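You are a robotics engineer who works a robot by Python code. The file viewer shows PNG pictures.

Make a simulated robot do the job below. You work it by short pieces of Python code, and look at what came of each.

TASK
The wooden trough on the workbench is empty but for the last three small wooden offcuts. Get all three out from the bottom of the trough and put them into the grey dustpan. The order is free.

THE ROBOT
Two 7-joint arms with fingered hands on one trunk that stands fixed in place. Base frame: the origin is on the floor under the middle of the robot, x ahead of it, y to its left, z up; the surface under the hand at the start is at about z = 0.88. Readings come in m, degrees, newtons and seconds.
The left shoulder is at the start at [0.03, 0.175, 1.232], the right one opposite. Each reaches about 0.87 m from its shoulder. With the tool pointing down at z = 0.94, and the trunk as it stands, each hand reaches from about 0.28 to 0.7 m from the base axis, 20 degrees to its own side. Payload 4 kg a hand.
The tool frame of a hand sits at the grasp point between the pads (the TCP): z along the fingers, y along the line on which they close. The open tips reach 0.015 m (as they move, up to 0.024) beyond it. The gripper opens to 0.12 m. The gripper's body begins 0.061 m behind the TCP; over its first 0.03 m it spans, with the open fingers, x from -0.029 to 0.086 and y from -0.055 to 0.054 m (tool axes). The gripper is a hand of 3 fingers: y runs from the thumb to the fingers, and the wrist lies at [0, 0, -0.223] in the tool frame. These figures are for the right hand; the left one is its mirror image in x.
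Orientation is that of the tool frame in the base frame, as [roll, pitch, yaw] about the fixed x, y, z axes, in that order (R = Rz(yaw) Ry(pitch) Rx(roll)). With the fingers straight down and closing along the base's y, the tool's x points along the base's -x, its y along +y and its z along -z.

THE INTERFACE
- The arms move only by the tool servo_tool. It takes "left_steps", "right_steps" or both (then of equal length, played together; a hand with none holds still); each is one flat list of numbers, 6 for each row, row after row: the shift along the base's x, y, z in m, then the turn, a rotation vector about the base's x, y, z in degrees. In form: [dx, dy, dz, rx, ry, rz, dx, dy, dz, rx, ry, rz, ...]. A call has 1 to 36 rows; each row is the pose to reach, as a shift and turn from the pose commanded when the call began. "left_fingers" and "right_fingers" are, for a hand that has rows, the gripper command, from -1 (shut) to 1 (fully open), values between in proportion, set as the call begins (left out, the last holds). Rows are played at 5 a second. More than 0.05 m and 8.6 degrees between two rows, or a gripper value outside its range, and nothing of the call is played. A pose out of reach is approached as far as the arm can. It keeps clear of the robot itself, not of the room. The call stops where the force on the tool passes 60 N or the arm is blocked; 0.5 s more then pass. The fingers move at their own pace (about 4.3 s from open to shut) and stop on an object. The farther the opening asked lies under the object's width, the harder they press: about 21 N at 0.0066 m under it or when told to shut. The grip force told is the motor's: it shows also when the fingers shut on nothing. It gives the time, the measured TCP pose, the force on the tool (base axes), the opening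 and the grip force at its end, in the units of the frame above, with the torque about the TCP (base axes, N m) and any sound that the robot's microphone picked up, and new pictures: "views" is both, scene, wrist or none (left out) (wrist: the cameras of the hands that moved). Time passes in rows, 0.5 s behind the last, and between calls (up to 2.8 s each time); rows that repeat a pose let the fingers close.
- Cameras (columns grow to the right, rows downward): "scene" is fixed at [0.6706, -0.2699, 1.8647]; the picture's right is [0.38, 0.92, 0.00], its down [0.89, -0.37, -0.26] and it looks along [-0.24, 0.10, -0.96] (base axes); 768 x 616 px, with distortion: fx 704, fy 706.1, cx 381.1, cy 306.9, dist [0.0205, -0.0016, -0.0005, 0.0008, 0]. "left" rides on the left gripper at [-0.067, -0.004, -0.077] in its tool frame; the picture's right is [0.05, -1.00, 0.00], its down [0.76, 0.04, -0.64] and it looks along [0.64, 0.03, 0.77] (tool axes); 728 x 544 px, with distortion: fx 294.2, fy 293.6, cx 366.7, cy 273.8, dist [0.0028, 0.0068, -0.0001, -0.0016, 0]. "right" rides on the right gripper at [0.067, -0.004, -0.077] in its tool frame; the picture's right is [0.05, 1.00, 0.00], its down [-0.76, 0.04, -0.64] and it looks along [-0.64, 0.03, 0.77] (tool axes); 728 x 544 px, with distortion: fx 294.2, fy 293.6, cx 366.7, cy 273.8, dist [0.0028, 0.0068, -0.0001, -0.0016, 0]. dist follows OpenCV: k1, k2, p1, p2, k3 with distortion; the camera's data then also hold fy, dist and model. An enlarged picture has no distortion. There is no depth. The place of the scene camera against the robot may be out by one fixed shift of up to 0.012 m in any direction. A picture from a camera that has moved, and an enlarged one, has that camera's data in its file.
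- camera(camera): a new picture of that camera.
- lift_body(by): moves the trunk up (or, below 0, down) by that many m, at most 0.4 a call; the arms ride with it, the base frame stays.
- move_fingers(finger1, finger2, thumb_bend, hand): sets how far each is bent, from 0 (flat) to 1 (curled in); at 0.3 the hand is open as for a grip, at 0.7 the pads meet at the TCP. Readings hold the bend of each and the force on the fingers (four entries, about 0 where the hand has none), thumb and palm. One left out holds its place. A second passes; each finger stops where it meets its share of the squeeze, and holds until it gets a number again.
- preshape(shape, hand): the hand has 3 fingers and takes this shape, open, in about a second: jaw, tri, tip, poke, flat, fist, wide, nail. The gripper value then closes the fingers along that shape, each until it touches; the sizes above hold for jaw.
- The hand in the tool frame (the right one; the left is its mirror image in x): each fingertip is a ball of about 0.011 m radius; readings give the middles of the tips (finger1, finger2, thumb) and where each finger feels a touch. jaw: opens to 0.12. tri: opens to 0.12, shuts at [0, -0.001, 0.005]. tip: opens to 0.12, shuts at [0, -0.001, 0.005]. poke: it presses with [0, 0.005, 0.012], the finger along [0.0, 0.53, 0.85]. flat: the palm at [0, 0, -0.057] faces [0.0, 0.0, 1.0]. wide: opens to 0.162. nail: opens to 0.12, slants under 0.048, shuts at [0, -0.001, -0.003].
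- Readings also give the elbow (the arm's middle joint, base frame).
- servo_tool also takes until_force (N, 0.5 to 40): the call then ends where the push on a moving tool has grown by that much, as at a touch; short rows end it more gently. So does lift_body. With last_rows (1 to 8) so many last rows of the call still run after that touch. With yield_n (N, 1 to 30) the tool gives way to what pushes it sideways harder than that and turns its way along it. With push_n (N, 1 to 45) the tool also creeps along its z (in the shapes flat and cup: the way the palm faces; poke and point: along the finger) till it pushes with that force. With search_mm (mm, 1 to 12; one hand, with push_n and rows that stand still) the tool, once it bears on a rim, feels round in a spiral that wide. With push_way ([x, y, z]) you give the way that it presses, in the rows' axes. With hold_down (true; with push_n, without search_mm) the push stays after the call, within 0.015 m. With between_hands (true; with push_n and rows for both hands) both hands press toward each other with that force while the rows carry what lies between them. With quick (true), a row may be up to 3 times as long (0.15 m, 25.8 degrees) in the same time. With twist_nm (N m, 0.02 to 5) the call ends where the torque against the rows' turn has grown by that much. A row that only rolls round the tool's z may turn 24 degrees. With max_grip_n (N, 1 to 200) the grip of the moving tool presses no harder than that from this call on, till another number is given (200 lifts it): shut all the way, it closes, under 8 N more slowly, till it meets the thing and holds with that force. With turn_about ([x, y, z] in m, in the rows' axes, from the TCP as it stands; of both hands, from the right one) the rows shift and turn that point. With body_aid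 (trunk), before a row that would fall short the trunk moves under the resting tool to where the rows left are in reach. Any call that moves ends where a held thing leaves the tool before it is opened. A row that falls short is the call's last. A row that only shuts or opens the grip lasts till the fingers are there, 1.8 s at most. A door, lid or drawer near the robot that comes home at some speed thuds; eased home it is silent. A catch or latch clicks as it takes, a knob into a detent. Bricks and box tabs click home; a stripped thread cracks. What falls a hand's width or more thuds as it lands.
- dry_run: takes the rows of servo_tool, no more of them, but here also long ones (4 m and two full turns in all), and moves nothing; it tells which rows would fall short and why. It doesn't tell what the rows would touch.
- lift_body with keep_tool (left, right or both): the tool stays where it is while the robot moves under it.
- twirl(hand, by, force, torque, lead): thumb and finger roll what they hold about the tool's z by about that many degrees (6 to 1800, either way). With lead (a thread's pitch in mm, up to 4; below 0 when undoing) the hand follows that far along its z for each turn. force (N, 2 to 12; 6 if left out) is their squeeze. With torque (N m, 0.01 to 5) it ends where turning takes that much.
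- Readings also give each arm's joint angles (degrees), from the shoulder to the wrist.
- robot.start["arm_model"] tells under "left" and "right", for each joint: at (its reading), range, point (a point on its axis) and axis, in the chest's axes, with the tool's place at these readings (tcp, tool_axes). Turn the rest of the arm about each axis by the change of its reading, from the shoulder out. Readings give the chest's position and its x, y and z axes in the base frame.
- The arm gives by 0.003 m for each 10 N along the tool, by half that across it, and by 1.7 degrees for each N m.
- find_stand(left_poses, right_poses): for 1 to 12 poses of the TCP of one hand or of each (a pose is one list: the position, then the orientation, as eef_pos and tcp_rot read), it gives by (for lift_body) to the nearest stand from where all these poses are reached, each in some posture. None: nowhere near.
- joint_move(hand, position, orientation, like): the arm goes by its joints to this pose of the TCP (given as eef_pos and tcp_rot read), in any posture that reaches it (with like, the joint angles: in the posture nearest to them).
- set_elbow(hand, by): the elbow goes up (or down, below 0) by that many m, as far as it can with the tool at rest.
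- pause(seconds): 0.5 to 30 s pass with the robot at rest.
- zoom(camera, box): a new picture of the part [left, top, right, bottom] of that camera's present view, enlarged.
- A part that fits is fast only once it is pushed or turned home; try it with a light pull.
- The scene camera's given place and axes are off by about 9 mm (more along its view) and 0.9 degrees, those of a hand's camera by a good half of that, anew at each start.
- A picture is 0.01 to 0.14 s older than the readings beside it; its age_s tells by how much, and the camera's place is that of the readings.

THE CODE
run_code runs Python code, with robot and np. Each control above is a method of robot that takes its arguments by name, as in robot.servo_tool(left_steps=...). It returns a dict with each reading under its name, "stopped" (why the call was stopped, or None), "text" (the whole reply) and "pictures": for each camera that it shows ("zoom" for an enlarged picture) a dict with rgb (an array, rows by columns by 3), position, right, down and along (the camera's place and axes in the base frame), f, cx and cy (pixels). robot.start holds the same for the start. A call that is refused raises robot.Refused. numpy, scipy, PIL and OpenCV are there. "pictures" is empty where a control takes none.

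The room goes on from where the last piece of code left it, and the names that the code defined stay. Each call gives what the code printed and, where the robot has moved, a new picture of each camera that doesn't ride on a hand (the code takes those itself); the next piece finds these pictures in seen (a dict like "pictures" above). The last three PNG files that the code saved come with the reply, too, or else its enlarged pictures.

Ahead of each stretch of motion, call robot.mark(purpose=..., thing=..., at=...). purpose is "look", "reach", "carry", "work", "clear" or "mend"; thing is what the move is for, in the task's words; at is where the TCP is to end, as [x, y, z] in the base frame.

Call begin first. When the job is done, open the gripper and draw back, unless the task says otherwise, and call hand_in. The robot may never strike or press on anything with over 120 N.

Request:
begin()

```text
The code runs in /workdir/runs/start0.
t: 0.0
left_eef_pos: [0.5129, 0.0575, 1.1585]
left_tcp_rot: [179.8, 0.1, -180.0]
left_ft_force: [0.5, 0.1, 0.4]
left_wrist_torque: [0.01, -0.01, 0.03]
left_opening: 0.1201
left_finger_force: 0.1
left_shape: jaw
left_bend: [0.3, 0.3, 0.3]
left_finger forces: [0.0, 0.0, 0.0, 0.0, 0.1, 0.0]
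left_fingertips: [[-0.0148, 0.0716, 0.0056], [0.0156, 0.0714, 0.0043], [-0.0006, -0.0717, 0.0022]]
left_joint angles: [-17.9, 36.3, -3.0, 87.9, -18.9, 62.2, 115.3]
left_elbow: [0.2486, 0.1958, 1.4869]
right_eef_pos: [0.4143, -0.2672, 1.2589]
right_tcp_rot: [-180.0, 0.3, 179.9]
right_ft_force: [-0.1, -0.8, 0.2]
right_wrist_torque: [0.0, 0.05, 0.01]
right_opening: 0.1198
right_finger_force: 0.0
right_shape: jaw
right_bend: [0.3, 0.3, 0.3]
right_finger forces: [0.1, 0.0, 0.0, 0.1, 0.0, 0.1]
right_fingertips: [[0.015, 0.0694, 0.0051], [-0.0163, 0.0696, 0.0051], [-0.0002, -0.0724, 0.0031]]
right_joint angles: [8.4, 8.1, 13.5, 101.3, -23.9, 73.9, -77.6]
right_elbow: [0.1095, -0.2893, 1.5353]
trunk travel left (down, up): [-0.294, 0.246]
chest position: [0.0015, -0.0235, 1.2349]
chest axes: [[1.0, -0.0002, -0.0007], [0.0002, 0.9998, 0.0183], [0.0007, -0.0183, 0.9998]]
at 0 s; pictures: scene
```

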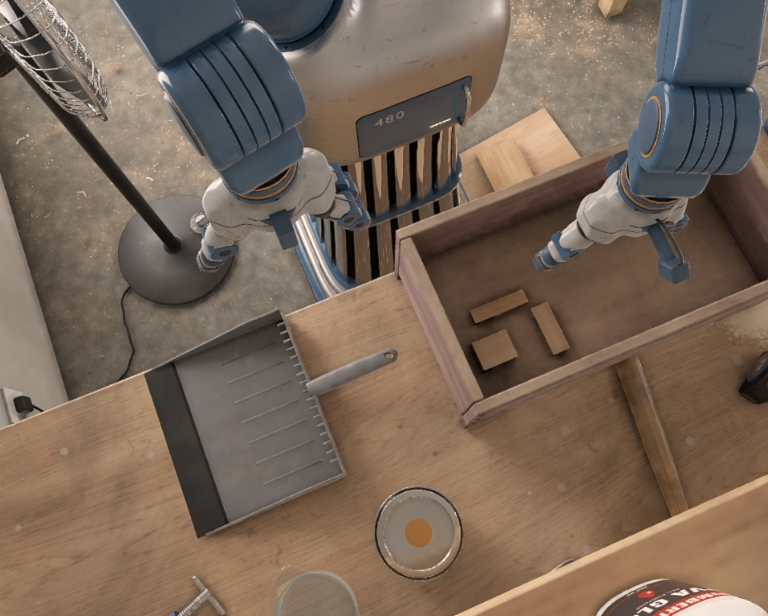

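```python
from PIL import Image
import cv2
print(robot.start.keys())
print(robot.start['arm_model'])
P={}
for c in ['scene','left','right']:
    r=robot.camera(camera=c)
    p=r['pictures'][c]; P[c]=p
    print(c,{k:v for k,v in p.items() if k!='rgb'})
    if c!='scene': Image.fromarray(p['rgb']).save(c+'0.png')
z=robot.zoom(camera='scene',box=[380,220,640,430])
zp=z['pictures']['zoom']; print({k:v for k,v in zp.items() if k!='rgb'}, zp['rgb'].shape)
Image.fromarray(zp['rgb']).save('z0.png')
```

```text
dict_keys(['stopped', 'text', 't', 'left_eef_pos', 'left_tcp_rot', 'left_ft_force', 'left_wrist_torque', 'left_opening', 'left_finger_force', 'left_shape', 'left_bend', 'left_finger forces', 'left_fingertips', 'left_joint angles', 'left_elbow', 'right_eef_pos', 'right_tcp_rot', 'right_ft_force', 'right_wrist_torque', 'right_opening', 'right_finger_force', 'right_shape', 'right_bend', 'right_finger forces', 'right_fingertips', 'right_joint angles', 'right_elbow', 'trunk travel left (down, up)', 'chest position', 'chest axes', 'pictures', 'arm_model'])
{'left': {'at': [-17.94, 36.34, -3.01, 87.92, -18.91, 62.24, 115.27], 'range': [[-129.0, 129.0], [-84.0, 118.0], [-147.0, 147.0], [2.0, 147.0], [-164.0, 164.0], [-115.0, 115.0], [-172.0, 172.0]], 'point': [[0.0292, 0.1398, -0.1561], [0.0291, 0.1974, -0.0068], [0.0853, 0.2094, 0.0748], [0.2447, 0.2229, 0.248], [0.3427, 0.1891, 0.2337], [0.5102, 0.107, 0.1397], [0.5104, 0.1046, 0.0697]], 'axis': [[-0.0007, 0.36, 0.933], [0.3084, 0.8876, -0.3423], [-0.5632, -0.1197, -0.8176], [0.2677, 0.9097, -0.3175], [-0.8017, 0.393, 0.4504], [0.4264, 0.904, -0.0299], [-0.0028, 0.0344, 0.9994]], 'slides': [False, False, False, False, False, False, False], 'tcp': [0.5108, 0.0994, -0.0828], 'tool_axes': [[-1.0, -0.0006, -0.0027], [-0.0005, 0.9994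, -0.0344], [0.0028, -0.0344, -0.9994]]}, 'right': {'at': [8.42, 8.06, 13.55, 101.35, -23.94, 73.94, -77.65], 'range': [[-129.0, 129.0], [-84.0, 118.0], [-147.0, 147.0], [2.0, 147.0], [-164.0, 164.0], [-115.0, 115.0], [-172.0, 172.0]], 'point': [[0.0292, -0.1004, -0.1517], [0.0291, -0.1525, -0.0004], [0.0429, -0.1866, 0.0924], [0.1106, -0.2616, 0.3054], [0.2148, -0.2536, 0.31], [0.4112, -0.2129, 0.2516], [0.4116, -0.2155, 0.1816]], 'axis': [[0.0007, 0.3257, -0.9455], [0.1462, 0.9353, 0.3223], [0.1381, -0.3419, 0.9296], [-0.0873, 0.9307, 0.3553], [0.9401, 0.1949, -0.2796], [-0.2135, 0.9762, -0.0373], [0.0048, -0.0371, -0.9993]], 'slides': [False, False, False, False, False, False, False], 'tcp': [0.4123, -0.2211, 0.0291], 'tool_axes': [[-1.0, 0.0002, -0.0048], [0.0004, 0.9993, -0.0372], [0.0048, -0.0371, -0.9993]]}}
scene {'position': array([ 0.6706, -0.2699,  1.8647]), 'right': array([0.3802, 0.9249, 0.    ]), 'down': array([ 0.892 , -0.3666, -0.2645]), 'along': array([-0.2447,  0.1006, -0.9644]), 'f': 704.0, 'cx': 381.1, 'cy': 306.9, 'fy': 706.1, 'dist': array([ 0.0205, -0.0016, -0.0005,  0.0008,  0.    ]), 'model': 'radial', 'age_s': 0.072}
left {'position': array([0.5796, 0.0536, 1.2365]), 'right': array([-0.0539, -0.9985, -0.0016]), 'down': array([-0.7657,  0.0403,  0.642 ]), 'along': array([-0.6409,  0.0358, -0.7667]), 'f': 294.2, 'cx': 366.7, 'cy': 273.8, 'fy': 293.6, 'dist': array([ 0.0028,  0.0068, -0.0001, -0.0016,  0.    ]), 'model': 'radial', 'age_s': 0.042}
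right {'position': array([ 0.3484, -0.2689,  1.3361]), 'right': array([-0.0528,  0.9986, -0.0019]), 'down': array([0.7624, 0.0415, 0.6458]), 'along': array([ 0.645 ,  0.0327, -0.7636]), 'f': 294.2, 'cx': 366.7, 'cy': 273.8, 'fy': 293.6, 'dist': array([ 0.0028,  0.0068, -0.0001, -0.0016,  0.    ]), 'model': 'radial', 'age_s': 0.033}
{'position': array([ 0.6706, -0.2699,  1.8647]), 'right': array([0.3802, 0.9249, 0.    ]), 'down': array([ 0.892 , -0.3666, -0.2645]), 'along': array([-0.2447,  0.1006, -0.9644]), 'f': 2066.8, 'cx': 6.9, 'cy': 254.1, 'age_s': 0.072} (614, 768, 3)
at 0 s; pictures: left0.png, right0.png, z0.png
```

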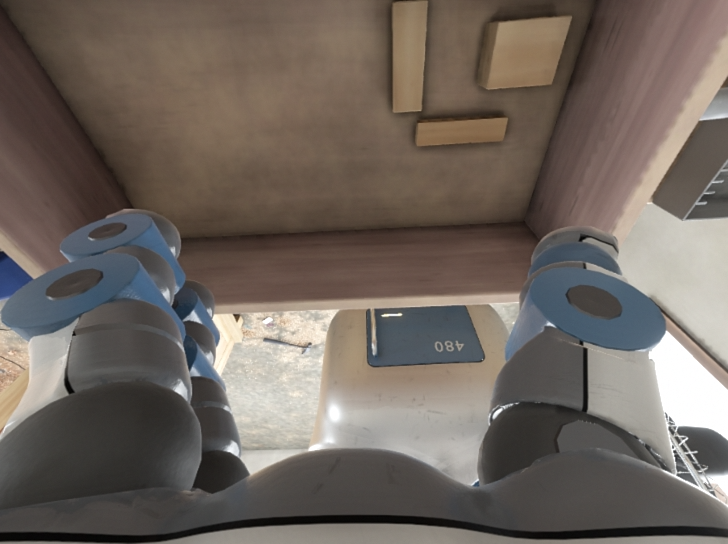

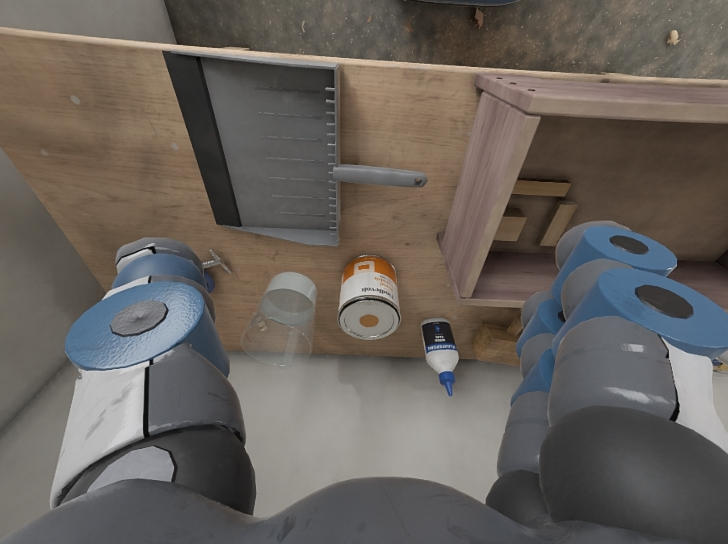

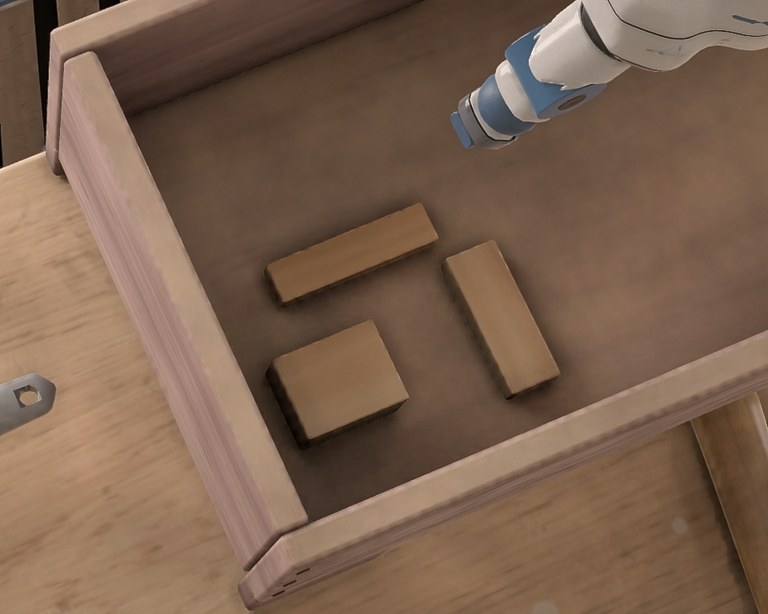

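```python
def zoom(c,box,name):
    z=robot.zoom(camera=c,box=box)['pictures']['zoom']
    Image.fromarray(z['rgb']).save(name+'.png'); P[name]=z
    print(name,z['rgb'].shape,z['f'],z['cx'],z['cy'])
    return z
P['z0']=zp
zoom('left',[370,0,610,180],'zl')
zoom('right',[420,60,660,320],'zr')
zoom('scene',[450,270,590,382],'zs')
```

```text
zl (543, 728, 3) 893.9 -9.9 827.2
zr (543, 728, 3) 614.5 3.4 445.9
zs (614, 768, 3) 3873.8 -378.8 202.4
at 0 s; pictures: zl.png, zr.png, zs.png
```

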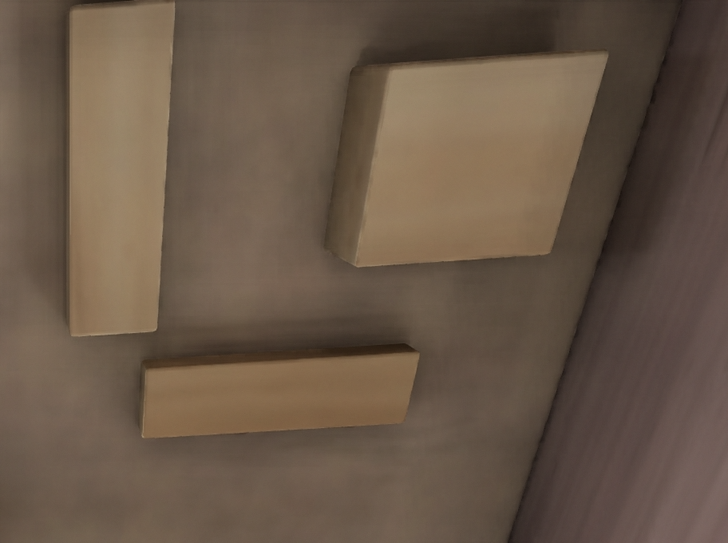

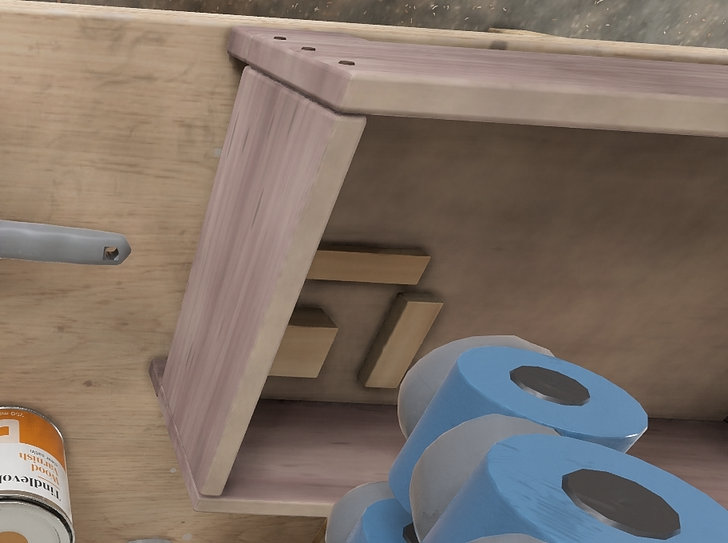

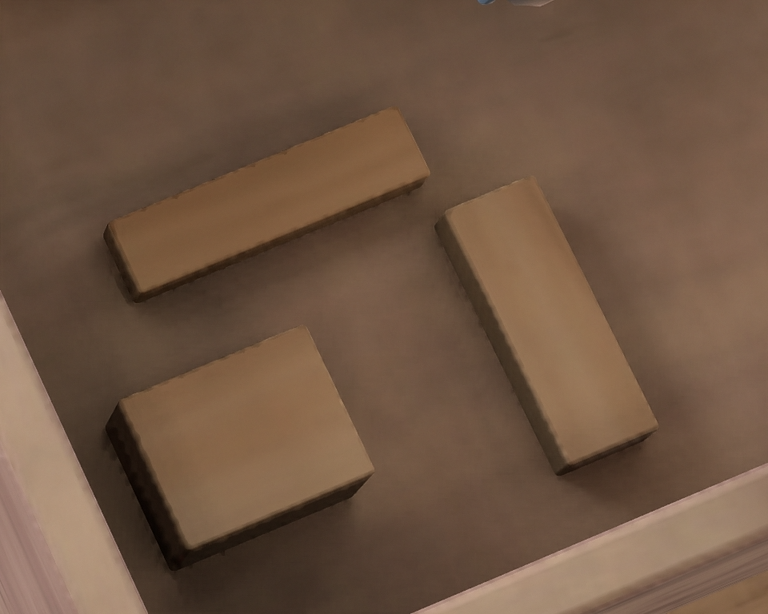

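```python
def ray(p,u,v):
    if 'dist' in p and p.get('dist') is not None:
        K=np.array([[p['f'],0,p['cx']],[0,p.get('fy',p['f']),p['cy']],[0,0,1]])
        x,y=cv2.undistortPoints(np.array([[[u,v]]],float),K,np.array(p['dist']))[0,0]
    else:
        x=(u-p['cx'])/p['f']; y=(v-p['cy'])/p.get('fy',p['f'])
    d=np.array(p['along'])+x*np.array(p['right'])+y*np.array(p['down'])
    return np.array(p['position']),d/np.linalg.norm(d)
def tri(*obs):
    A=np.zeros((3,3));b=np.zeros(3);R=[]
    for n,u,v in obs:
        o,d=ray(P[n],u,v);M=np.eye(3)-np.outer(d,d);A+=M;b+=M@o;R.append((o,M))
    X=np.linalg.solve(A,b)
    return X.round(4),[round(float(np.linalg.norm(M@(X-o))),4) for o,M in R]
def onz(n,u,v,z):
    o,d=ray(P[n],u,v);return (o+d*(z-o[2])/d[2]).round(4)
def proj(n,X):
    p=P[n];d=np.array(X)-p['position'];x=d@p['right']/(d@p['along']);y=d@p['down']/(d@p['along'])
    if p.get('dist') is not None:
        k1,k2,p1,p2,k3=p['dist'];r2=x*x+y*y;k=1+k1*r2+k2*r2*r2
        x,y=x*k+2*p1*x*y+p2*(r2+2*x*x),y*k+p1*(r2+2*y*y)+2*p2*x*y
    return np.array([p['cx']+p['f']*x,p['cy']+p.get('fy',p['f'])*y])
O={
'A--':[('zs',108,224),('zl',404,423)],
'A+-':[('zs',138,293),('zl',419,351)],
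'A++':[('zs',430,174),('zl',146,368),('zr',417,284)],
'A-+':[('zs',397,107),('zl',142,438),('zr',431,256)],
'B--':[('zs',444,213),('zl',157,331),('zr',409,301)],
'B-+':[('zs',533,177),('zl',71,336),('zr',443,303)],
'B++':[('zs',658,427),('zl',71,8)],
'B+-':[('zs',567,464),('zl',175,2),('zr',365,386)],
'C--':[('zs',120,401),('zl',550,254)],
'C-+':[('zs',305,325),('zl',357,266),('zr',338,328)],
'C++':[('zs',375,470),('zl',388,68),('zr',317,377)],
'C+-':[('zs',188,549),('zl',608,52)],
}
for k,o in O.items():
    print(k,tri(*o), tri(*o[:2])[0], tri(*o[1:])[0] if len(o)>2 else '')
print('rim near right inner',tri(('z0',95,53),('zr',366,117)))
print('rim far right inner',tri(('z0',307,521),('zr',221,495)))
print('rim near right outer',tri(('z0',64,62),('zr',340,114)))
print('floor near right corner',tri(('z0',126,117),('left',526,222)))
print('pan lip near',tri(('scene',146,374),('right',163,51)))
print('pan lip far',tri(('scene',197,537),('right',217,224)))
print('pan back top near',tri(('scene',280,310),('right',338,64)))
print('pan back top far',tri(('scene',346,475),('right',338,245)))
print('handle hole',tri(('z0',28,397),('zr',111,253)))
print('can top',tri(('scene',419,533),('right',369,321)))
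```

```text
A-- (array([ 0.4908, -0.0669,  0.9497]), [0.0021, 0.0021]) [ 0.4908 -0.0669  0.9497] 
A+- (array([ 0.5098, -0.0669,  0.9487]), [0.0026, 0.0026]) [ 0.5098 -0.0669  0.9487] 
A++ (array([0.5121, 0.0113, 0.9577]), [0.0039, 0.0028, 0.0016]) [0.5094 0.012  0.9479] [0.5141 0.0129 0.9565]
A-+ (array([0.4932, 0.0114, 0.957 ]), [0.0036, 0.0025, 0.0016]) [0.49   0.012  0.9469] [0.495  0.0129 0.9561]
B-- (array([0.5225, 0.0092, 0.9613]), [0.0037, 0.0026, 0.0016]) [0.5201 0.0098 0.9518] [0.5244 0.0108 0.9603]
B-+ (array([0.5226, 0.0327, 0.9615]), [0.0036, 0.0026, 0.0016]) [0.52   0.0342 0.9509] [0.5245 0.0343 0.9603]
B++ (array([0.5886, 0.0339, 0.9568]), [0.0027, 0.0027]) [0.5886 0.0339 0.9568] 
B+- (array([0.5894, 0.0091, 0.963 ]), [0.0036, 0.0029, 0.002]) [0.5884 0.0099 0.9559] [0.5917 0.0108 0.9612]
C-- (array([ 0.5356, -0.086 ,  0.9693]), [0.0023, 0.0023]) [ 0.5356 -0.086   0.9693] 
C-+ (array([ 0.5373, -0.0378,  0.9748]), [0.0036, 0.0025, 0.002]) [ 0.5355 -0.0378  0.9691] [ 0.5394 -0.0366  0.9737]
C++ (array([ 0.5753, -0.0371,  0.9754]), [0.0039, 0.0029, 0.0023]) [ 0.5739 -0.037   0.9696] [ 0.5777 -0.0357  0.9739]
C+- (array([ 0.5742, -0.0856,  0.9699]), [0.0026, 0.0026]) [ 0.5742 -0.0856  0.9699] 
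rim near right inner (array([ 0.3998, -0.119 ,  1.0586]), [0.0, 0.0])
rim far right inner (array([ 0.6111, -0.1197,  1.0637]), [0.0003, 0.0003])
rim near right outer (array([ 0.3991, -0.1323,  1.0616]), [0.0008, 0.0008])
floor near right corner (array([ 0.4086, -0.1031,  0.9655]), [0.0059, 0.0059])
pan lip near (array([ 0.3881, -0.5092,  0.8933]), [0.0014, 0.0014])
pan lip far (array([ 0.6208, -0.5094,  0.8988]), [0.0005, 0.0005])
pan back top near (array([ 0.3841, -0.3014,  0.9276]), [0.0014, 0.0014])
pan back top far (array([ 0.6242, -0.3006,  0.9399]), [0.0012, 0.0012])
handle hole (array([ 0.5048, -0.1918,  0.9547]), [0.0003, 0.0003])
can top (array([ 0.7198, -0.2446,  1.0166]), [0.0014, 0.0014])
at 0 s; pictures: none, as the robot has not moved
```

```python
zoom('scene',[130,290,430,550],'zpan')
zoom('right',[150,30,450,260],'zrpan')
zoom('left',[430,0,728,260],'zl2')
```

```text
zpan (614, 768, 3) 1671.8 623.6 39.8
zrpan (543, 728, 3) 696.5 519.9 575.2
zl2 (543, 728, 3) 617.4 -44.6 571.2
at 0 s; pictures: zpan.png, zrpan.png, zl2.png
```

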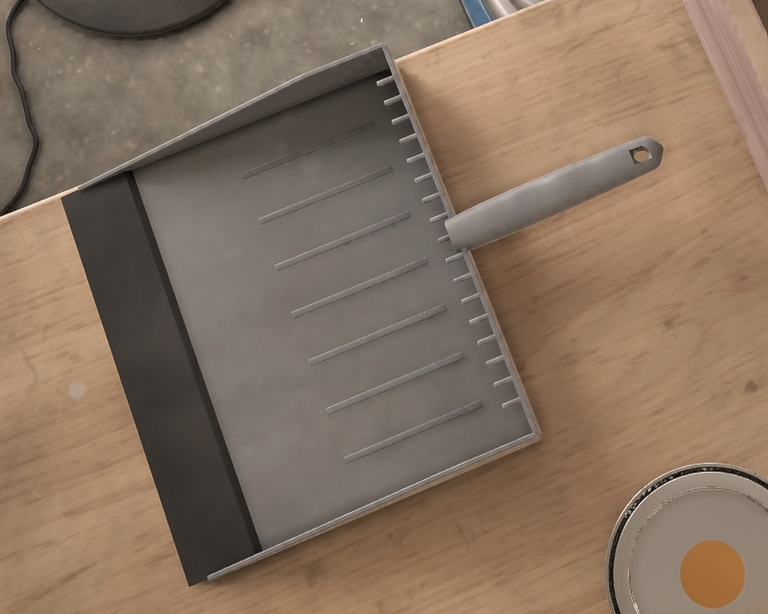

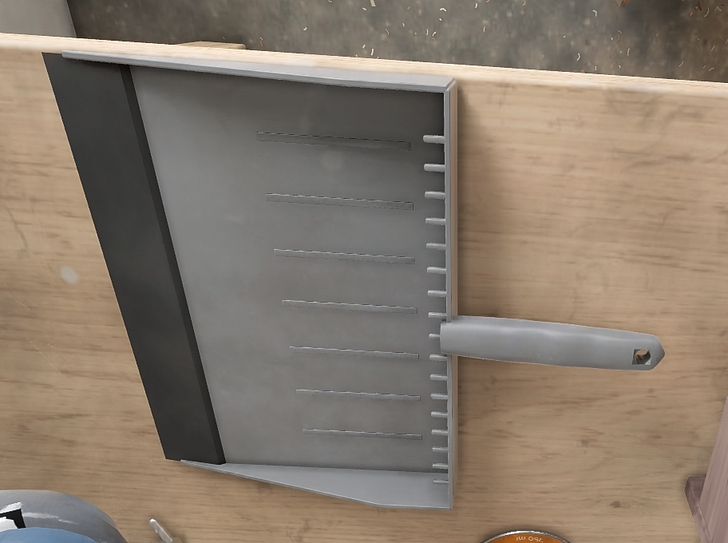

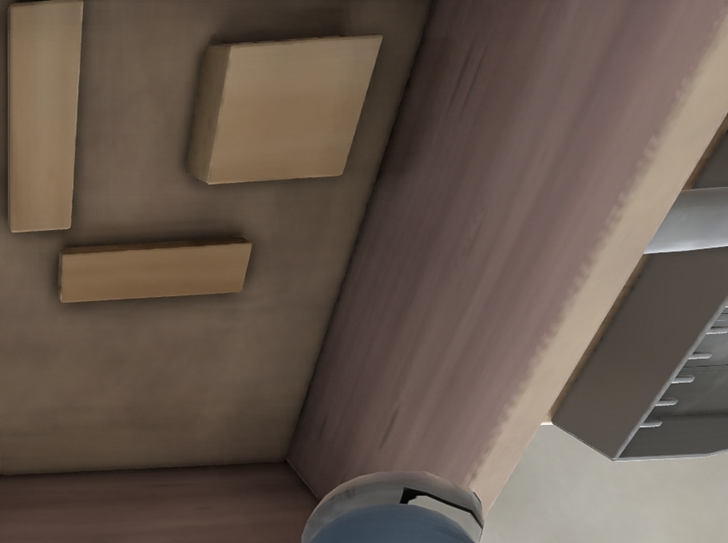

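```python
zoom('scene',[500,130,768,340],'zlh')
zoom('scene',[170,130,430,320],'zrh')
zoom('scene',[440,330,768,616],'zfar')
```

```text
zlh (614, 768, 3) 2036.2 -343.1 513.8
zrh (614, 768, 3) 2081.4 623.4 548.1
zfar (614, 768, 3) 1522.4 -63.8 -49.9
at 0 s; pictures: zlh.png, zrh.png, zfar.png
```

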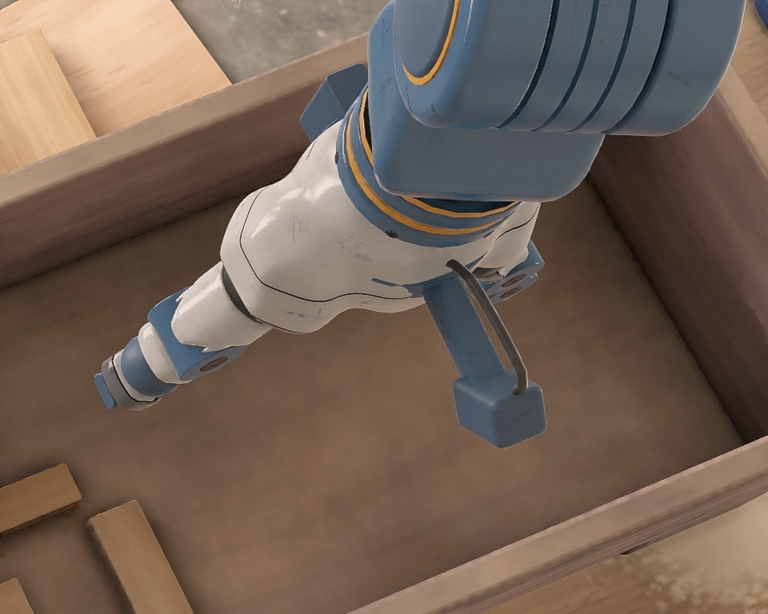

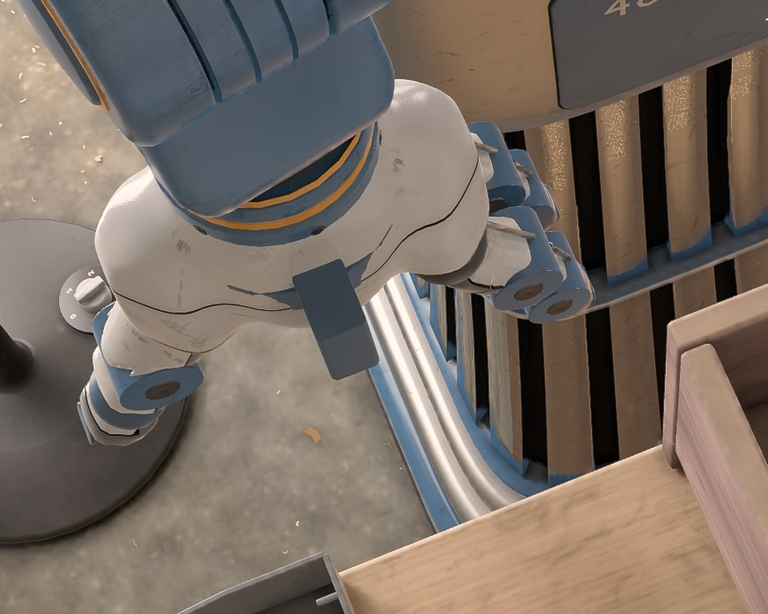

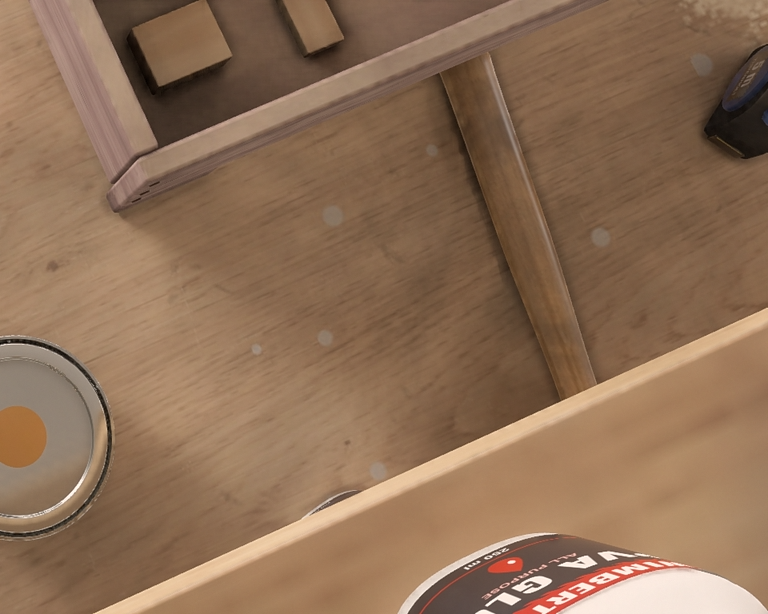

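```python
from scipy.optimize import least_squares
from scipy.spatial.transform import Rotation as Rot
camof={'scene':'s','z0':'s','zs':'s','zpan':'s','zlh':'s','zrh':'s','zfar':'s','left':'l','zl':'l','zl2':'l','right':'r','zr':'r','zrpan':'r'}
O.update({
'rimNRi':[('z0',95,53),('zr',366,117)],
'rimFRi':[('z0',307,521),('zr',221,495)],
'hole':[('zpan',641,155),('zrpan',642,357)],
'lipN':[('zpan',61,198),('zrpan',42,53)],
'lipF':[('zpan',190,586),('zrpan',166,459)],
'spot':[('zpan',77,391),('zrpan',69,275)],
'ribN0':[('zpan',244,176),('zrpan',257,135)],
'ribF0':[('zpan',345,460),('zrpan',304,432)],
'ribF1':[('zpan',482,404),('zrpan',421,437)],
'rib40':[('zpan',292,314),('zrpan',282,302)],
'rib41':[('zpan',427,260),('zrpan',417,310)],
'panTN':[('zpan',384,45),('zrpan',448,84),('zl2',615,459)],
'tooth1':[('zpan',377,84),('zrpan',423,138),('zl2',661,423)],
'tooth2':[('zpan',384,103),('zrpan',424,167),('zl2',677,402)],
'tooth3':[('zpan',392,122),('zrpan',425,194),('zl2',693,379)],
'can':[('zpan',712,573),('right',369,321)],
})
P0={k:dict(v) for k,v in P.items()}
def corr(p,c6):
    R=Rot.from_rotvec(c6[3:]).as_matrix();q=dict(p)
    B=np.array([p['right'],p['down'],p['along']]).T
    B2=B@R
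    q['position']=p['position']+B@c6[:3];q['right'],q['down'],q['along']=B2.T
    return q
def projp(p,X):
    d=np.array(X)-p['position'];x=d@p['right']/(d@p['along']);y=d@p['down']/(d@p['along'])
    if p.get('dist') is not None:
        k1,k2,p1,p2,k3=p['dist'];r2=x*x+y*y;k=1+k1*r2+k2*r2*r2
        x,y=x*k+2*p1*x*y+p2*(r2+2*x*x),y*k+p1*(r2+2*y*y)+2*p2*x*y
    return np.array([p['cx']+p['f']*x,p['cy']+p.get('fy',p['f'])*y])
def BA(O,flat,fixz={}):
    keys=list(O);X0=np.array([tri(*O[k])[0] for k in keys])
    def res(v):
        C={c:v[6*i:6*i+6] for i,c in enumerate('slr')};X=dict(zip(keys,v[18:].reshape(-1,3)));r=[]
        Q={n:corr(P0[n],C[camof[n]]) for n in camof}
        for k in keys:
            for n,u,w in O[k]:
                f0=704 if camof[n]=='s' else 294
                r+=list((projp(Q[n],X[k])-[u,w])/(0.6*P0[n]['f']/f0))
        r+=list(C['s'][:3]/0.008)+list(C['s'][3:]/np.radians(.55))
        for c in 'lr': r+=list(C[c][:3]/0.003)+list(C[c][3:]/np.radians(.33))
        for g in flat:
            z=np.array([X[k][2] for k in g]);r+=list((z-z.mean())/0.0007)
        for k,(z,s) in fixz.items(): r.append((X[k][2]-z)/s)
        return np.array(r)
    s=least_squares(res,np.r_[np.zeros(18),X0.ravel()],x_scale=0.01)
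    C={c:s.x[6*i:6*i+6] for i,c in enumerate('slr')}
    for n in camof: P[n]=corr(P0[n],C[camof[n]])
    print('cost',s.cost,len(s.fun))
    for c in C: print(c,C[c][:3].round(4),np.degrees(C[c][3:]).round(2))
    return C,dict(zip(keys,s.x[18:].reshape(-1,3)))
flat=[[k for k in O if k[0]==c and len(k)==3] for c in 'ABC']+[['rimNRi','rimFRi'],['lipN','lipF','spot'],['ribN0','ribF0','rib40'],['tooth1','tooth2','tooth3']]
C,X=BA(O,flat,{'spot':(0.88,0.005)})
for k in X: print(k,X[k].round(4))
```

```text
cost 10.953813042641135 176
s [ 0.0002  0.0018 -0.0097] [0.01 0.03 0.21]
l [-0.0002  0.0012  0.0005] [ 0.01 -0.19  0.1 ]
r [-0.0001 -0.0015  0.0028] [ 0.5   0.07 -0.2 ]
A-- [ 0.4916 -0.0658  0.9504]
A+- [ 0.511  -0.0658  0.9502]
A++ [0.5111 0.0131 0.9505]
A-+ [0.4918 0.0131 0.9504]
B-- [0.5215 0.011  0.9544]
B-+ [0.5217 0.035  0.9542]
B++ [0.59   0.0352 0.9544]
B+- [0.5897 0.011  0.9544]
C-- [ 0.5363 -0.0854  0.9689]
C-+ [ 0.5365 -0.037   0.9689]
C++ [ 0.5751 -0.0362  0.9688]
C+- [ 0.5751 -0.0852  0.9688]
rimNRi [ 0.3984 -0.1171  1.0511]
rimFRi [ 0.6141 -0.1168  1.0517]
hole [ 0.505  -0.1907  0.9429]
lipN [ 0.3854 -0.5159  0.8842]
lipF [ 0.6249 -0.5156  0.8843]
spot [ 0.4971 -0.5415  0.884 ]
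ribN0 [ 0.4153 -0.41    0.8888]
ribF0 [ 0.5942 -0.4102  0.889 ]
ribF1 [ 0.5946 -0.3271  0.8877]
rib40 [ 0.5042 -0.4108  0.8889]
rib41 [ 0.5047 -0.3267  0.8881]
panTN [ 0.3837 -0.3031  0.9308]
tooth1 [ 0.4053 -0.3149  0.9305]
tooth2 [ 0.4175 -0.3148  0.9307]
tooth3 [ 0.4298 -0.3146  0.9306]
can [ 0.7242 -0.2449  1.0045]
at 0 s; pictures: none, as the robot has not moved
```

```python
def onplane(n,u,v,ax,val):
    o,d=ray(P[n],u,v);return (o+d*(val-o[ax])/d[ax]).round(4)
print('C bottom -+ (zl)',onplane('zl',325,247,1,-0.037),onplane('zl',351,69,1,-0.0365))
print('C bottom +- (zs)',onplane('zs',174,571,0,0.5751),onplane('zs',174,571,1,-0.0852))
print('C bottom -+ (zr)',onplane('zr',320,309,0,0.5365),onplane('zr',320,309,1,-0.037))
print('B bottom (zr)',onplane('zr',399,293,1,0.011),onplane('zr',358,376,1,0.011))
print('A bottom (zl)',onplane('zl',405,344,1,-0.0658))
print('floor corner',tri(('z0',126,117),('zl2',287,460)))
for z in (0.936,0.939,0.942):
    print(z,'right wall foot',onz('zl2',287,460,z),onz('zl2',433,0,z),'near foot',onz('zl2',0,475,z),onz('z0',130,117,z),onz('z0',420,2,z),'far foot',onz('zr',262,399,z),onz('zr',395,406,z),'left foot',onz('zlh',589,178,z),onz('zlh',742,440,z),onz('left',120,185,z))
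z=1.0514
for n,u,v in [('z0',95,53),('z0',307,521),('z0',66,62),('z0',285,535),('z0',768,332),('z0',768,360),('zr',728,136),('zr',728,104),('zlh',0,218),('zlh',0,178),('zlh',768,433),('zlh',768,470),('zlh',768,185),('zl2',715,20),('zl2',473,470),('zl2',728,125)]:
    print(n,u,v,onz(n,u,v,z))
```

```text
C bottom -+ (zl) [ 0.537  -0.037   0.9398] [ 0.5752 -0.0365  0.9402]
C bottom +- (zs) [ 0.5751 -0.084   0.9364] [ 0.5757 -0.0852  0.9422]
C bottom -+ (zr) [ 0.5365 -0.0388  0.9422] [ 0.538  -0.037   0.9391]
B bottom (zr) [0.522  0.011  0.9414] [0.5891 0.011  0.9423]
A bottom (zl) [ 0.5106 -0.0658  0.9384]
floor corner (array([ 0.4086, -0.1013,  0.9637]), [0.0046, 0.0046])
0.936 right wall foot [ 0.3968 -0.1179  0.936 ] [ 0.5836 -0.1166  0.936 ] near foot [0.3961 0.0401 0.936 ] [ 0.3966 -0.0924  0.936 ] [0.3965 0.0615 0.936 ] far foot [ 0.6184 -0.0508  0.936 ] [0.6189 0.0568 0.936 ] left foot [0.4549 0.3242 0.936 ] [0.6035 0.3243 0.936 ] [0.4641 0.3227 0.936 ]
0.939 right wall foot [ 0.3986 -0.1162  0.939 ] [ 0.5835 -0.1149  0.939 ] near foot [0.3979 0.0403 0.939 ] [ 0.3975 -0.0929  0.939 ] [0.3974 0.0604 0.939 ] far foot [ 0.6163 -0.0525  0.939 ] [0.6169 0.0543 0.939 ] left foot [0.4556 0.3223 0.939 ] [0.6038 0.3224 0.939 ] [0.4652 0.32   0.939 ]
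0.942 right wall foot [ 0.4005 -0.1145  0.942 ] [ 0.5835 -0.1132  0.942 ] near foot [0.3997 0.0404 0.942 ] [ 0.3983 -0.0935  0.942 ] [0.3983 0.0594 0.942 ] far foot [ 0.6143 -0.0541  0.942 ] [0.6148 0.0519 0.942 ] left foot [0.4563 0.3204 0.942 ] [0.604  0.3205 0.942 ] [0.4664 0.3174 0.942 ]
z0 95 53 [ 0.3988 -0.1167  1.0514]
z0 307 521 [ 0.6138 -0.117   1.0514]
z0 66 62 [ 0.3978 -0.1296  1.0514]
z0 285 535 [ 0.6155 -0.1274  1.0514]
z0 768 332 [0.6158 0.0892 1.0514]
z0 768 360 [0.6262 0.0837 1.0514]
zr 728 136 [0.3965 0.0365 1.0514]
zr 728 104 [0.3851 0.0269 1.0514]
zlh 0 218 [0.4    0.0044 1.0514]
zlh 0 178 [0.3828 0.0124 1.0514]
zlh 768 433 [0.6138 0.2628 1.0514]
zlh 768 470 [0.628  0.2543 1.0514]
zlh 768 185 [0.5149 0.3216 1.0514]
zl2 715 20 [ 0.5746 -0.1155  1.0514]
zl2 473 470 [ 0.459  -0.1168  1.0514]
zl2 728 125 [ 0.5545 -0.1326  1.0514]
at 0 s; pictures: none, as the robot has not moved
```

```python
Lp=np.array(robot.start['left_eef_pos'])
for uv in [(300,118),(327,76),(312,142)]: print('fin',onplane('zlh',*uv,1,0.0507)-Lp)
for uv in [(455,385),(500,447),(457,420),(497,412)]: print('cam',onplane('zlh',*uv,1,0.0535-0.011)-Lp)
from scipy.interpolate import CubicSpline, PchipInterpolator
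S=robot.start
def RO(rpy): return Rot.from_euler('xyz',rpy,degrees=True)
def down(yaw): return RO([180,0,yaw])
def pose(h): return np.array(S[h+'_eef_pos']),RO(S[h+'_tcp_rot'])
def rounded(pts,rad):
    pts=[np.array(p,float) for p in pts];out=[pts[0]]
    for i in range(1,len(pts)-1):
        a,b,c=pts[i-1:i+2];r=rad[i-1] if hasattr(rad,'__len__') else rad
        la,lc=np.linalg.norm(a-b),np.linalg.norm(c-b)
        p=b+(a-b)/la*min(r,la*(0.95 if i==1 else .5));q=b+(c-b)/lc*min(r,lc*(0.95 if i==len(pts)-2 else .5))
        out+=[(1-t)**2*p+2*t*(1-t)*b+t*t*q for t in np.linspace(0,1,20)]
    out.append(pts[-1]);return np.array(out)
def sm(t): t=np.clip(t,0,1);return t*t*(3-2*t)
def mkrows(h,pts,R1=None,n=None,rad=0.05,v=0.04,turn=(0,1),start=None):
    p0,R0=start or pose(h);c=rounded([p0]+list(pts),rad)
    s=np.r_[0,np.cumsum(np.linalg.norm(np.diff(c,axis=0),axis=1))];L=s[-1]
    rv=np.zeros(3) if R1 is None else (R1*R0.inv()).as_rotvec(degrees=True)
    for N in ([n] if n else range(2,37)):
        t=np.arange(N+1)/N;u=sm(t)
        xyz=np.array([np.interp(u*L,s,c[:,k]) for k in range(3)]).T-p0
        r=np.outer(sm((t-turn[0])/(turn[1]-turn[0])),rv)
        if np.linalg.norm(np.diff(xyz,axis=0),axis=1).max()<=v and np.linalg.norm(np.diff(r,axis=0),axis=1).max()<=8.3: break
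    return np.c_[xyz,r][1:]
def fl(r): return [float(x) for x in np.asarray(r).ravel()]
def gv(w): return w/0.06-1
def show(r,h='right'):
    global S; S=r
    print('t',r['t'],'stopped',r['stopped'])
    for k in ['eef_pos','tcp_rot','ft_force','opening','finger_force','bend','finger forces','fingertips','joint angles']: print(' ',k,r.get(h+'_'+k))
rr=mkrows('right',[(0.551,0.023,1.19),(0.551,0.023,1.07)],down(180),rad=0.1)
rl=mkrows('left',[(0.49,0.29,1.17)],down(230),n=len(rr)-4)
rl=np.r_[rl,np.repeat(rl[-1:],4,0)]
print(len(rr))
print(robot.dry_run(right_steps=fl(rr),left_steps=fl(rl))['text'])
p0,R0=pose('right')
def rel(p,R): return np.r_[np.array(p)-p0,(R*R0.inv()).as_rotvec(degrees=True)]
seq=[((0.551,0.023,1.12),180),((0.551,0.023,0.95),180),((0.551,0.023,1.11),180),((0.57,-0.39,1.09),180),((0.57,-0.39,0.9),180),((0.57,-0.39,1.1),180),((0.501,-0.015,1.1),270),((0.501,-0.015,0.95),270),((0.501,-0.015,1.1),270),((0.45,-0.39,1.1),180),((0.45,-0.39,0.9),180),((0.45,-0.39,1.1),180),((0.55,-0.06,1.1),90),((0.55,-0.06,0.96),90),((0.55,-0.06,1.1),90),((0.5,-0.4,1.1),90),((0.5,-0.4,0.91),90)]
print(robot.dry_run(right_steps=fl([rel(p,down(y)) for p,y in seq]),left_steps=fl(np.repeat(rl[-1:],len(seq),0)))['text'])
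```

```text
fin [-0.0437 -0.0068  0.0824]
fin [-0.0441 -0.0068  0.112 ]
fin [-0.0344 -0.0068  0.0818]
cam [ 0.0646 -0.015   0.1038]
cam [ 0.089  -0.015   0.1099]
cam [ 0.0738 -0.015   0.0939]
cam [ 0.0797 -0.015   0.1188]
16
every row is in reach
left fingertips at the last pose, as now bent (base frame): [[0.443, 0.348, 1.164], [0.424, 0.325, 1.164], [0.543, 0.245, 1.166]]
right fingertips at the last pose, as now bent (base frame): [[0.534, 0.095, 1.064], [0.564, 0.095, 1.064], [0.55, -0.047, 1.067]]
Traceback (most recent call last):
  File "code8", line 43, in <module>
    print(robot.dry_run(right_steps=fl([rel(p,down(y)) for p,y in seq]),left_steps=fl(np.repeat(rl[-1:],len(seq),0)))['text'])
          ~~~~~~~~~~~~~^^^^^^^^^^^^^^^^^^^^^^^^^^^^^^^^^^^^^^^^^^^^^^^^^^^^^^^^^^^^^^^^^^^^^^^^^^^^^^^^^^^^^^^^^^^^^^
Refused: row 17 goes too far
at 0 s; pictures: scene
```

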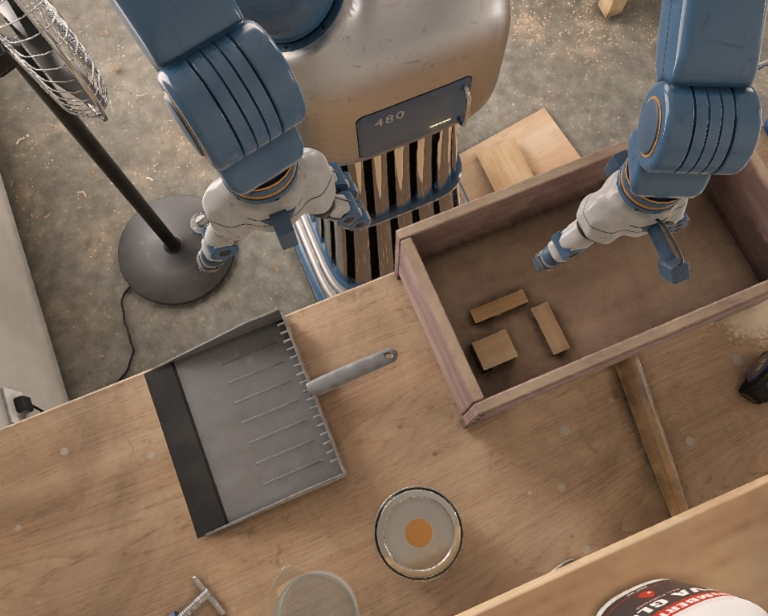

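```python
print(robot.dry_run(right_steps=fl([rel(p,down(y)) for p,y in seq[:15]]),left_steps=fl(np.repeat(rl[-1:],15,0)))['text'])
print(rr.round(3))
```

```text
every row is in reach
left fingertips at the last pose, as now bent (base frame): [[0.443, 0.348, 1.164], [0.424, 0.325, 1.164], [0.543, 0.245, 1.166]]
right fingertips at the last pose, as now bent (base frame): [[0.618, -0.043, 1.094], [0.618, -0.073, 1.094], [0.476, -0.058, 1.097]]
[[ 0.002  0.004 -0.001  0.     0.003  0.001]
 [ 0.008  0.016 -0.004  0.     0.013  0.004]
 [ 0.016  0.034 -0.008  0.     0.028  0.009]
 [ 0.027  0.058 -0.014  0.     0.047  0.016]
 [ 0.041  0.086 -0.02   0.     0.07   0.023]
 [ 0.055  0.117 -0.028  0.     0.095  0.032]
 [ 0.071  0.151 -0.036  0.     0.122  0.041]
 [ 0.087  0.185 -0.044  0.     0.15   0.05 ]
 [ 0.103  0.22  -0.053  0.     0.178  0.059]
 [ 0.118  0.25  -0.07   0.     0.205  0.068]
 [ 0.128  0.272 -0.095  0.     0.23   0.077]
 [ 0.134  0.285 -0.124  0.     0.253  0.084]
 [ 0.136  0.289 -0.15   0.     0.272  0.091]
 [ 0.137  0.29  -0.171  0.     0.287  0.096]
 [ 0.137  0.29  -0.184  0.     0.297  0.099]
 [ 0.137  0.29  -0.189  0.     0.3    0.1  ]]
at 0 s; pictures: scene
```

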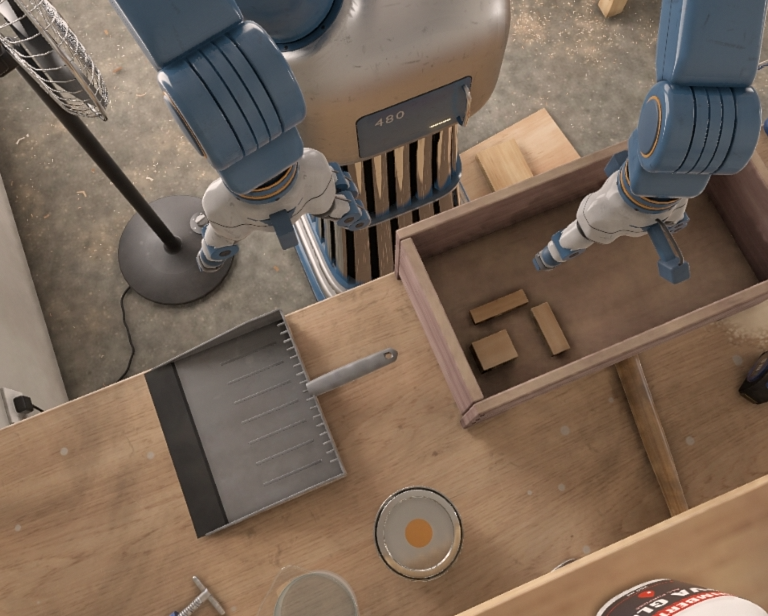

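```python
robot.mark(purpose='reach',thing='first wooden offcut',at=[0.552,0.023,0.945])
show(robot.preshape(shape='nail',hand='right'))
rr=mkrows('right',[(0.551,0.023,1.18),(0.551,0.023,1.01)],down(180),rad=0.1)
rl=mkrows('left',[(0.49,0.29,1.17)],down(230),n=len(rr)-6)
rl=np.r_[rl,np.repeat(rl[-1:],6,0)]
r=robot.servo_tool(right_steps=fl(rr),left_steps=fl(rl),right_fingers=gv(0.036),views='wrist')
show(r);print(r['left_eef_pos'],r['left_tcp_rot'])
def grab(r,c,name):
    p=r['pictures'][c];P0[name]=p;camof[name]=c[0];P[name]=corr(p,C[c[0]]);Image.fromarray(p['rgb']).save(name+'.png')
grab(r,'right','r1');grab(r,'left','l1')
```

```text
t 0.9 stopped None
  eef_pos [0.4126, -0.2675, 1.2598]
  tcp_rot [-180.0, 0.3, 179.9]
  ft_force [-0.3, -0.2, 0.3]
  opening 0.1198
  finger_force 0.1
  bend [0.3, 0.3, 0.3]
  finger forces [0.1, 0.0, 0.0, 0.1, 0.0, 0.0]
  fingertips [[0.015, 0.0694, 0.0051], [-0.0163, 0.0696, 0.0051], [-0.0002, -0.0724, 0.0031]]
  joint angles [8.5, 7.8, 13.6, 101.5, -23.9, 74.0, -77.8]
t 5.6 stopped None
  eef_pos [0.5506, 0.0232, 1.0077]
  tcp_rot [-180.0, 0.3, 179.9]
  ft_force [0.4, 0.1, -0.6]
  opening 0.0357
  finger_force 0.1
  bend [0.63, 0.63, 0.51]
  finger forces [0.1, 0.0, 0.1, 0.0, 0.1, 0.1]
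  fingertips [[0.0151, 0.0278, -0.0028], [-0.0153, 0.0281, -0.0028], [-0.0009, -0.0298, -0.0038]]
  joint angles [-15.5, 64.7, 10.8, 71.0, -35.4, 58.1, -46.5]
[0.4905, 0.2916, 1.1685] [-179.7, 0.1, -129.9]
at 6 s; pictures: scene, r1.png, l1.png
```

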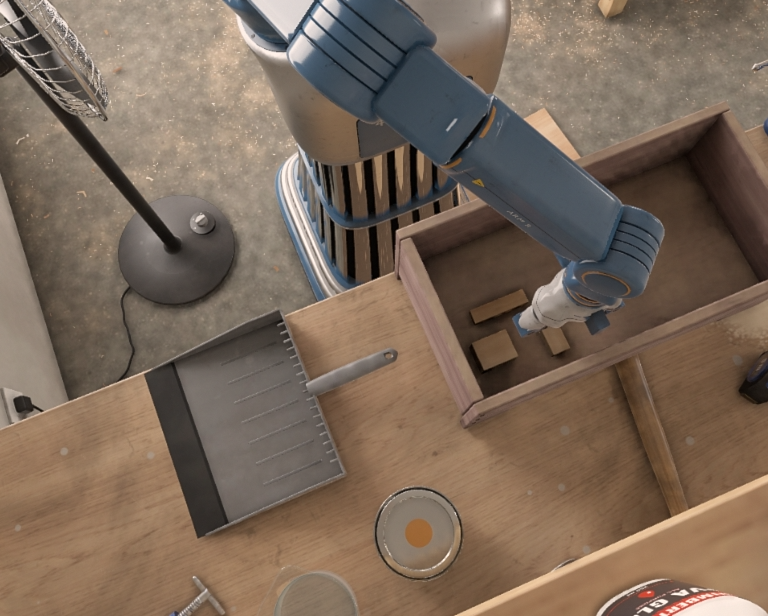

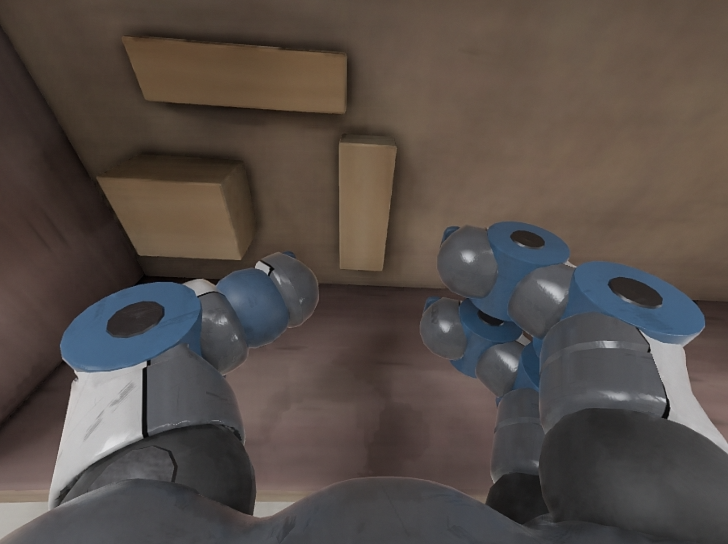

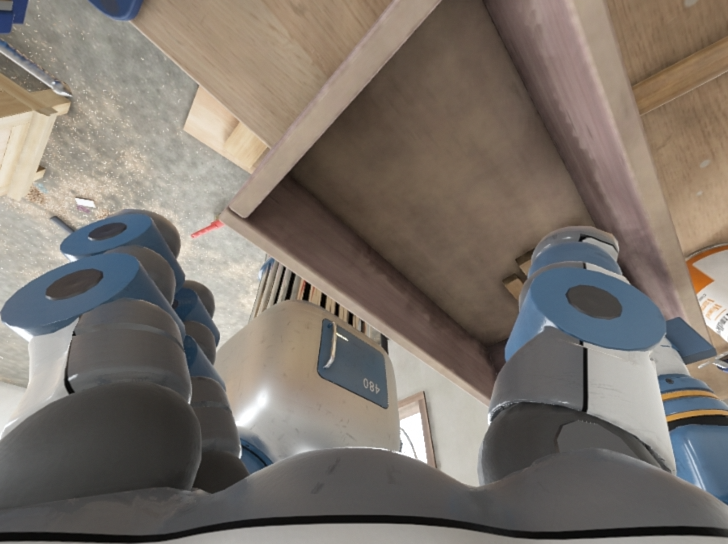

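```python
new={'A--':(122,37),'A+-':(145,99),'A++':(346,113),'A-+':(347,54),'B--':(339,142),'B-+':(397,146),'B++':(383,271),'B+-':(340,268),'C--':(96,177),'C-+':(221,183),'C++':(241,260),'C+-':(138,255)}
for k,uv in new.items():
    print(k,proj('r1',X[k]).round(1),uv)
    O[k].append(('r1',)+uv)
C,X=BA(O,flat,{'spot':(0.88,0.005)})
for k in X: print(k,X[k].round(4))
print('C bottom',onplane('r1',243,163,1,X['C-+'][1]),onplane('r1',255,232,1,X['C++'][1]))
print('corner',onz('r1',145,276,0.94),onz('r1',720,302,0.94),onz('r1',0,32,0.94), onz('r1',30,490,1.051))
def tips():
    p,R=pose('right');return p+R.apply(np.array(S['right_fingertips']))
print(tips(),[proj('r1',t).round(0) for t in tips()])
zoom('scene',[490,240,650,370],'zs1')
```

```text
A-- [111.9  33.9] (122, 37)
A+- [138.8  99.7] (145, 99)
A++ [343.3 114.6] (346, 113)
A-+ [343.6  54.1] (347, 54)
B-- [337.4 144.7] (339, 142)
B-+ [395.4 148.5] (397, 146)
B++ [381.3 274.6] (383, 271)
B+- [338.4 272.3] (340, 268)
C-- [ 86.6 179.1] (96, 177)
C-+ [214.5 187.2] (221, 183)
C++ [238.  263.5] (241, 260)
C+- [132.8 258.7] (138, 255)
cost 16.809941318419312 200
s [ 0.0021  0.0016 -0.0137] [-0.04 -0.19  0.26]
l [-0.0006  0.0006  0.0012] [ 0.02 -0.11  0.13]
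r [-0.0007 -0.0011  0.0018] [ 0.71 -0.1  -0.35]
A-- [ 0.4917 -0.0664  0.9479]
A+- [ 0.5106 -0.0668  0.9476]
A++ [0.5106 0.0128 0.9475]
A-+ [0.4912 0.0129 0.9475]
B-- [0.521  0.0103 0.951 ]
B-+ [0.5212 0.0349 0.9507]
B++ [0.5902 0.0352 0.9508]
B+- [0.5898 0.0106 0.9506]
C-- [ 0.5363 -0.0861  0.9661]
C-+ [ 0.5361 -0.0374  0.9655]
C++ [ 0.5751 -0.0371  0.9661]
C+- [ 0.5751 -0.0864  0.9661]
rimNRi [ 0.3975 -0.1179  1.0493]
rimFRi [ 0.6145 -0.1176  1.0498]
hole [ 0.5046 -0.1924  0.9403]
lipN [ 0.384  -0.5204  0.8823]
lipF [ 0.6253 -0.5198  0.8824]
spot [ 0.4966 -0.546   0.8822]
ribN0 [ 0.4142 -0.4136  0.8863]
ribF0 [ 0.5943 -0.4137  0.8865]
ribF1 [ 0.5947 -0.33    0.8848]
rib40 [ 0.5037 -0.4143  0.8865]
rib41 [ 0.5042 -0.3296  0.8853]
panTN [ 0.3825 -0.3057  0.9281]
tooth1 [ 0.4042 -0.3176  0.9279]
tooth2 [ 0.4166 -0.3175  0.9281]
tooth3 [ 0.429  -0.3173  0.928 ]
can [ 0.7254 -0.2467  1.002 ]
C bottom [ 0.5371 -0.0374  0.9382] [ 0.5735 -0.0371  0.9424]
corner [ 0.612  -0.1131  0.94  ] [0.6116 0.2635 0.94  ] [ 0.4946 -0.1146  0.94  ] [ 0.6119 -0.0859  1.051 ]
[[ 0.53553409  0.05102634  1.0104209 ]
 [ 0.56593415  0.05127328  1.01058007]
 [ 0.55142808 -0.00660149  1.01150466]] [array([459., 257.]), array([438., 324.]), array([274., 289.])]
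zs1 (614, 768, 3) 3338.6 -509.2 316.1
at 6 s; pictures: zs1.png
```

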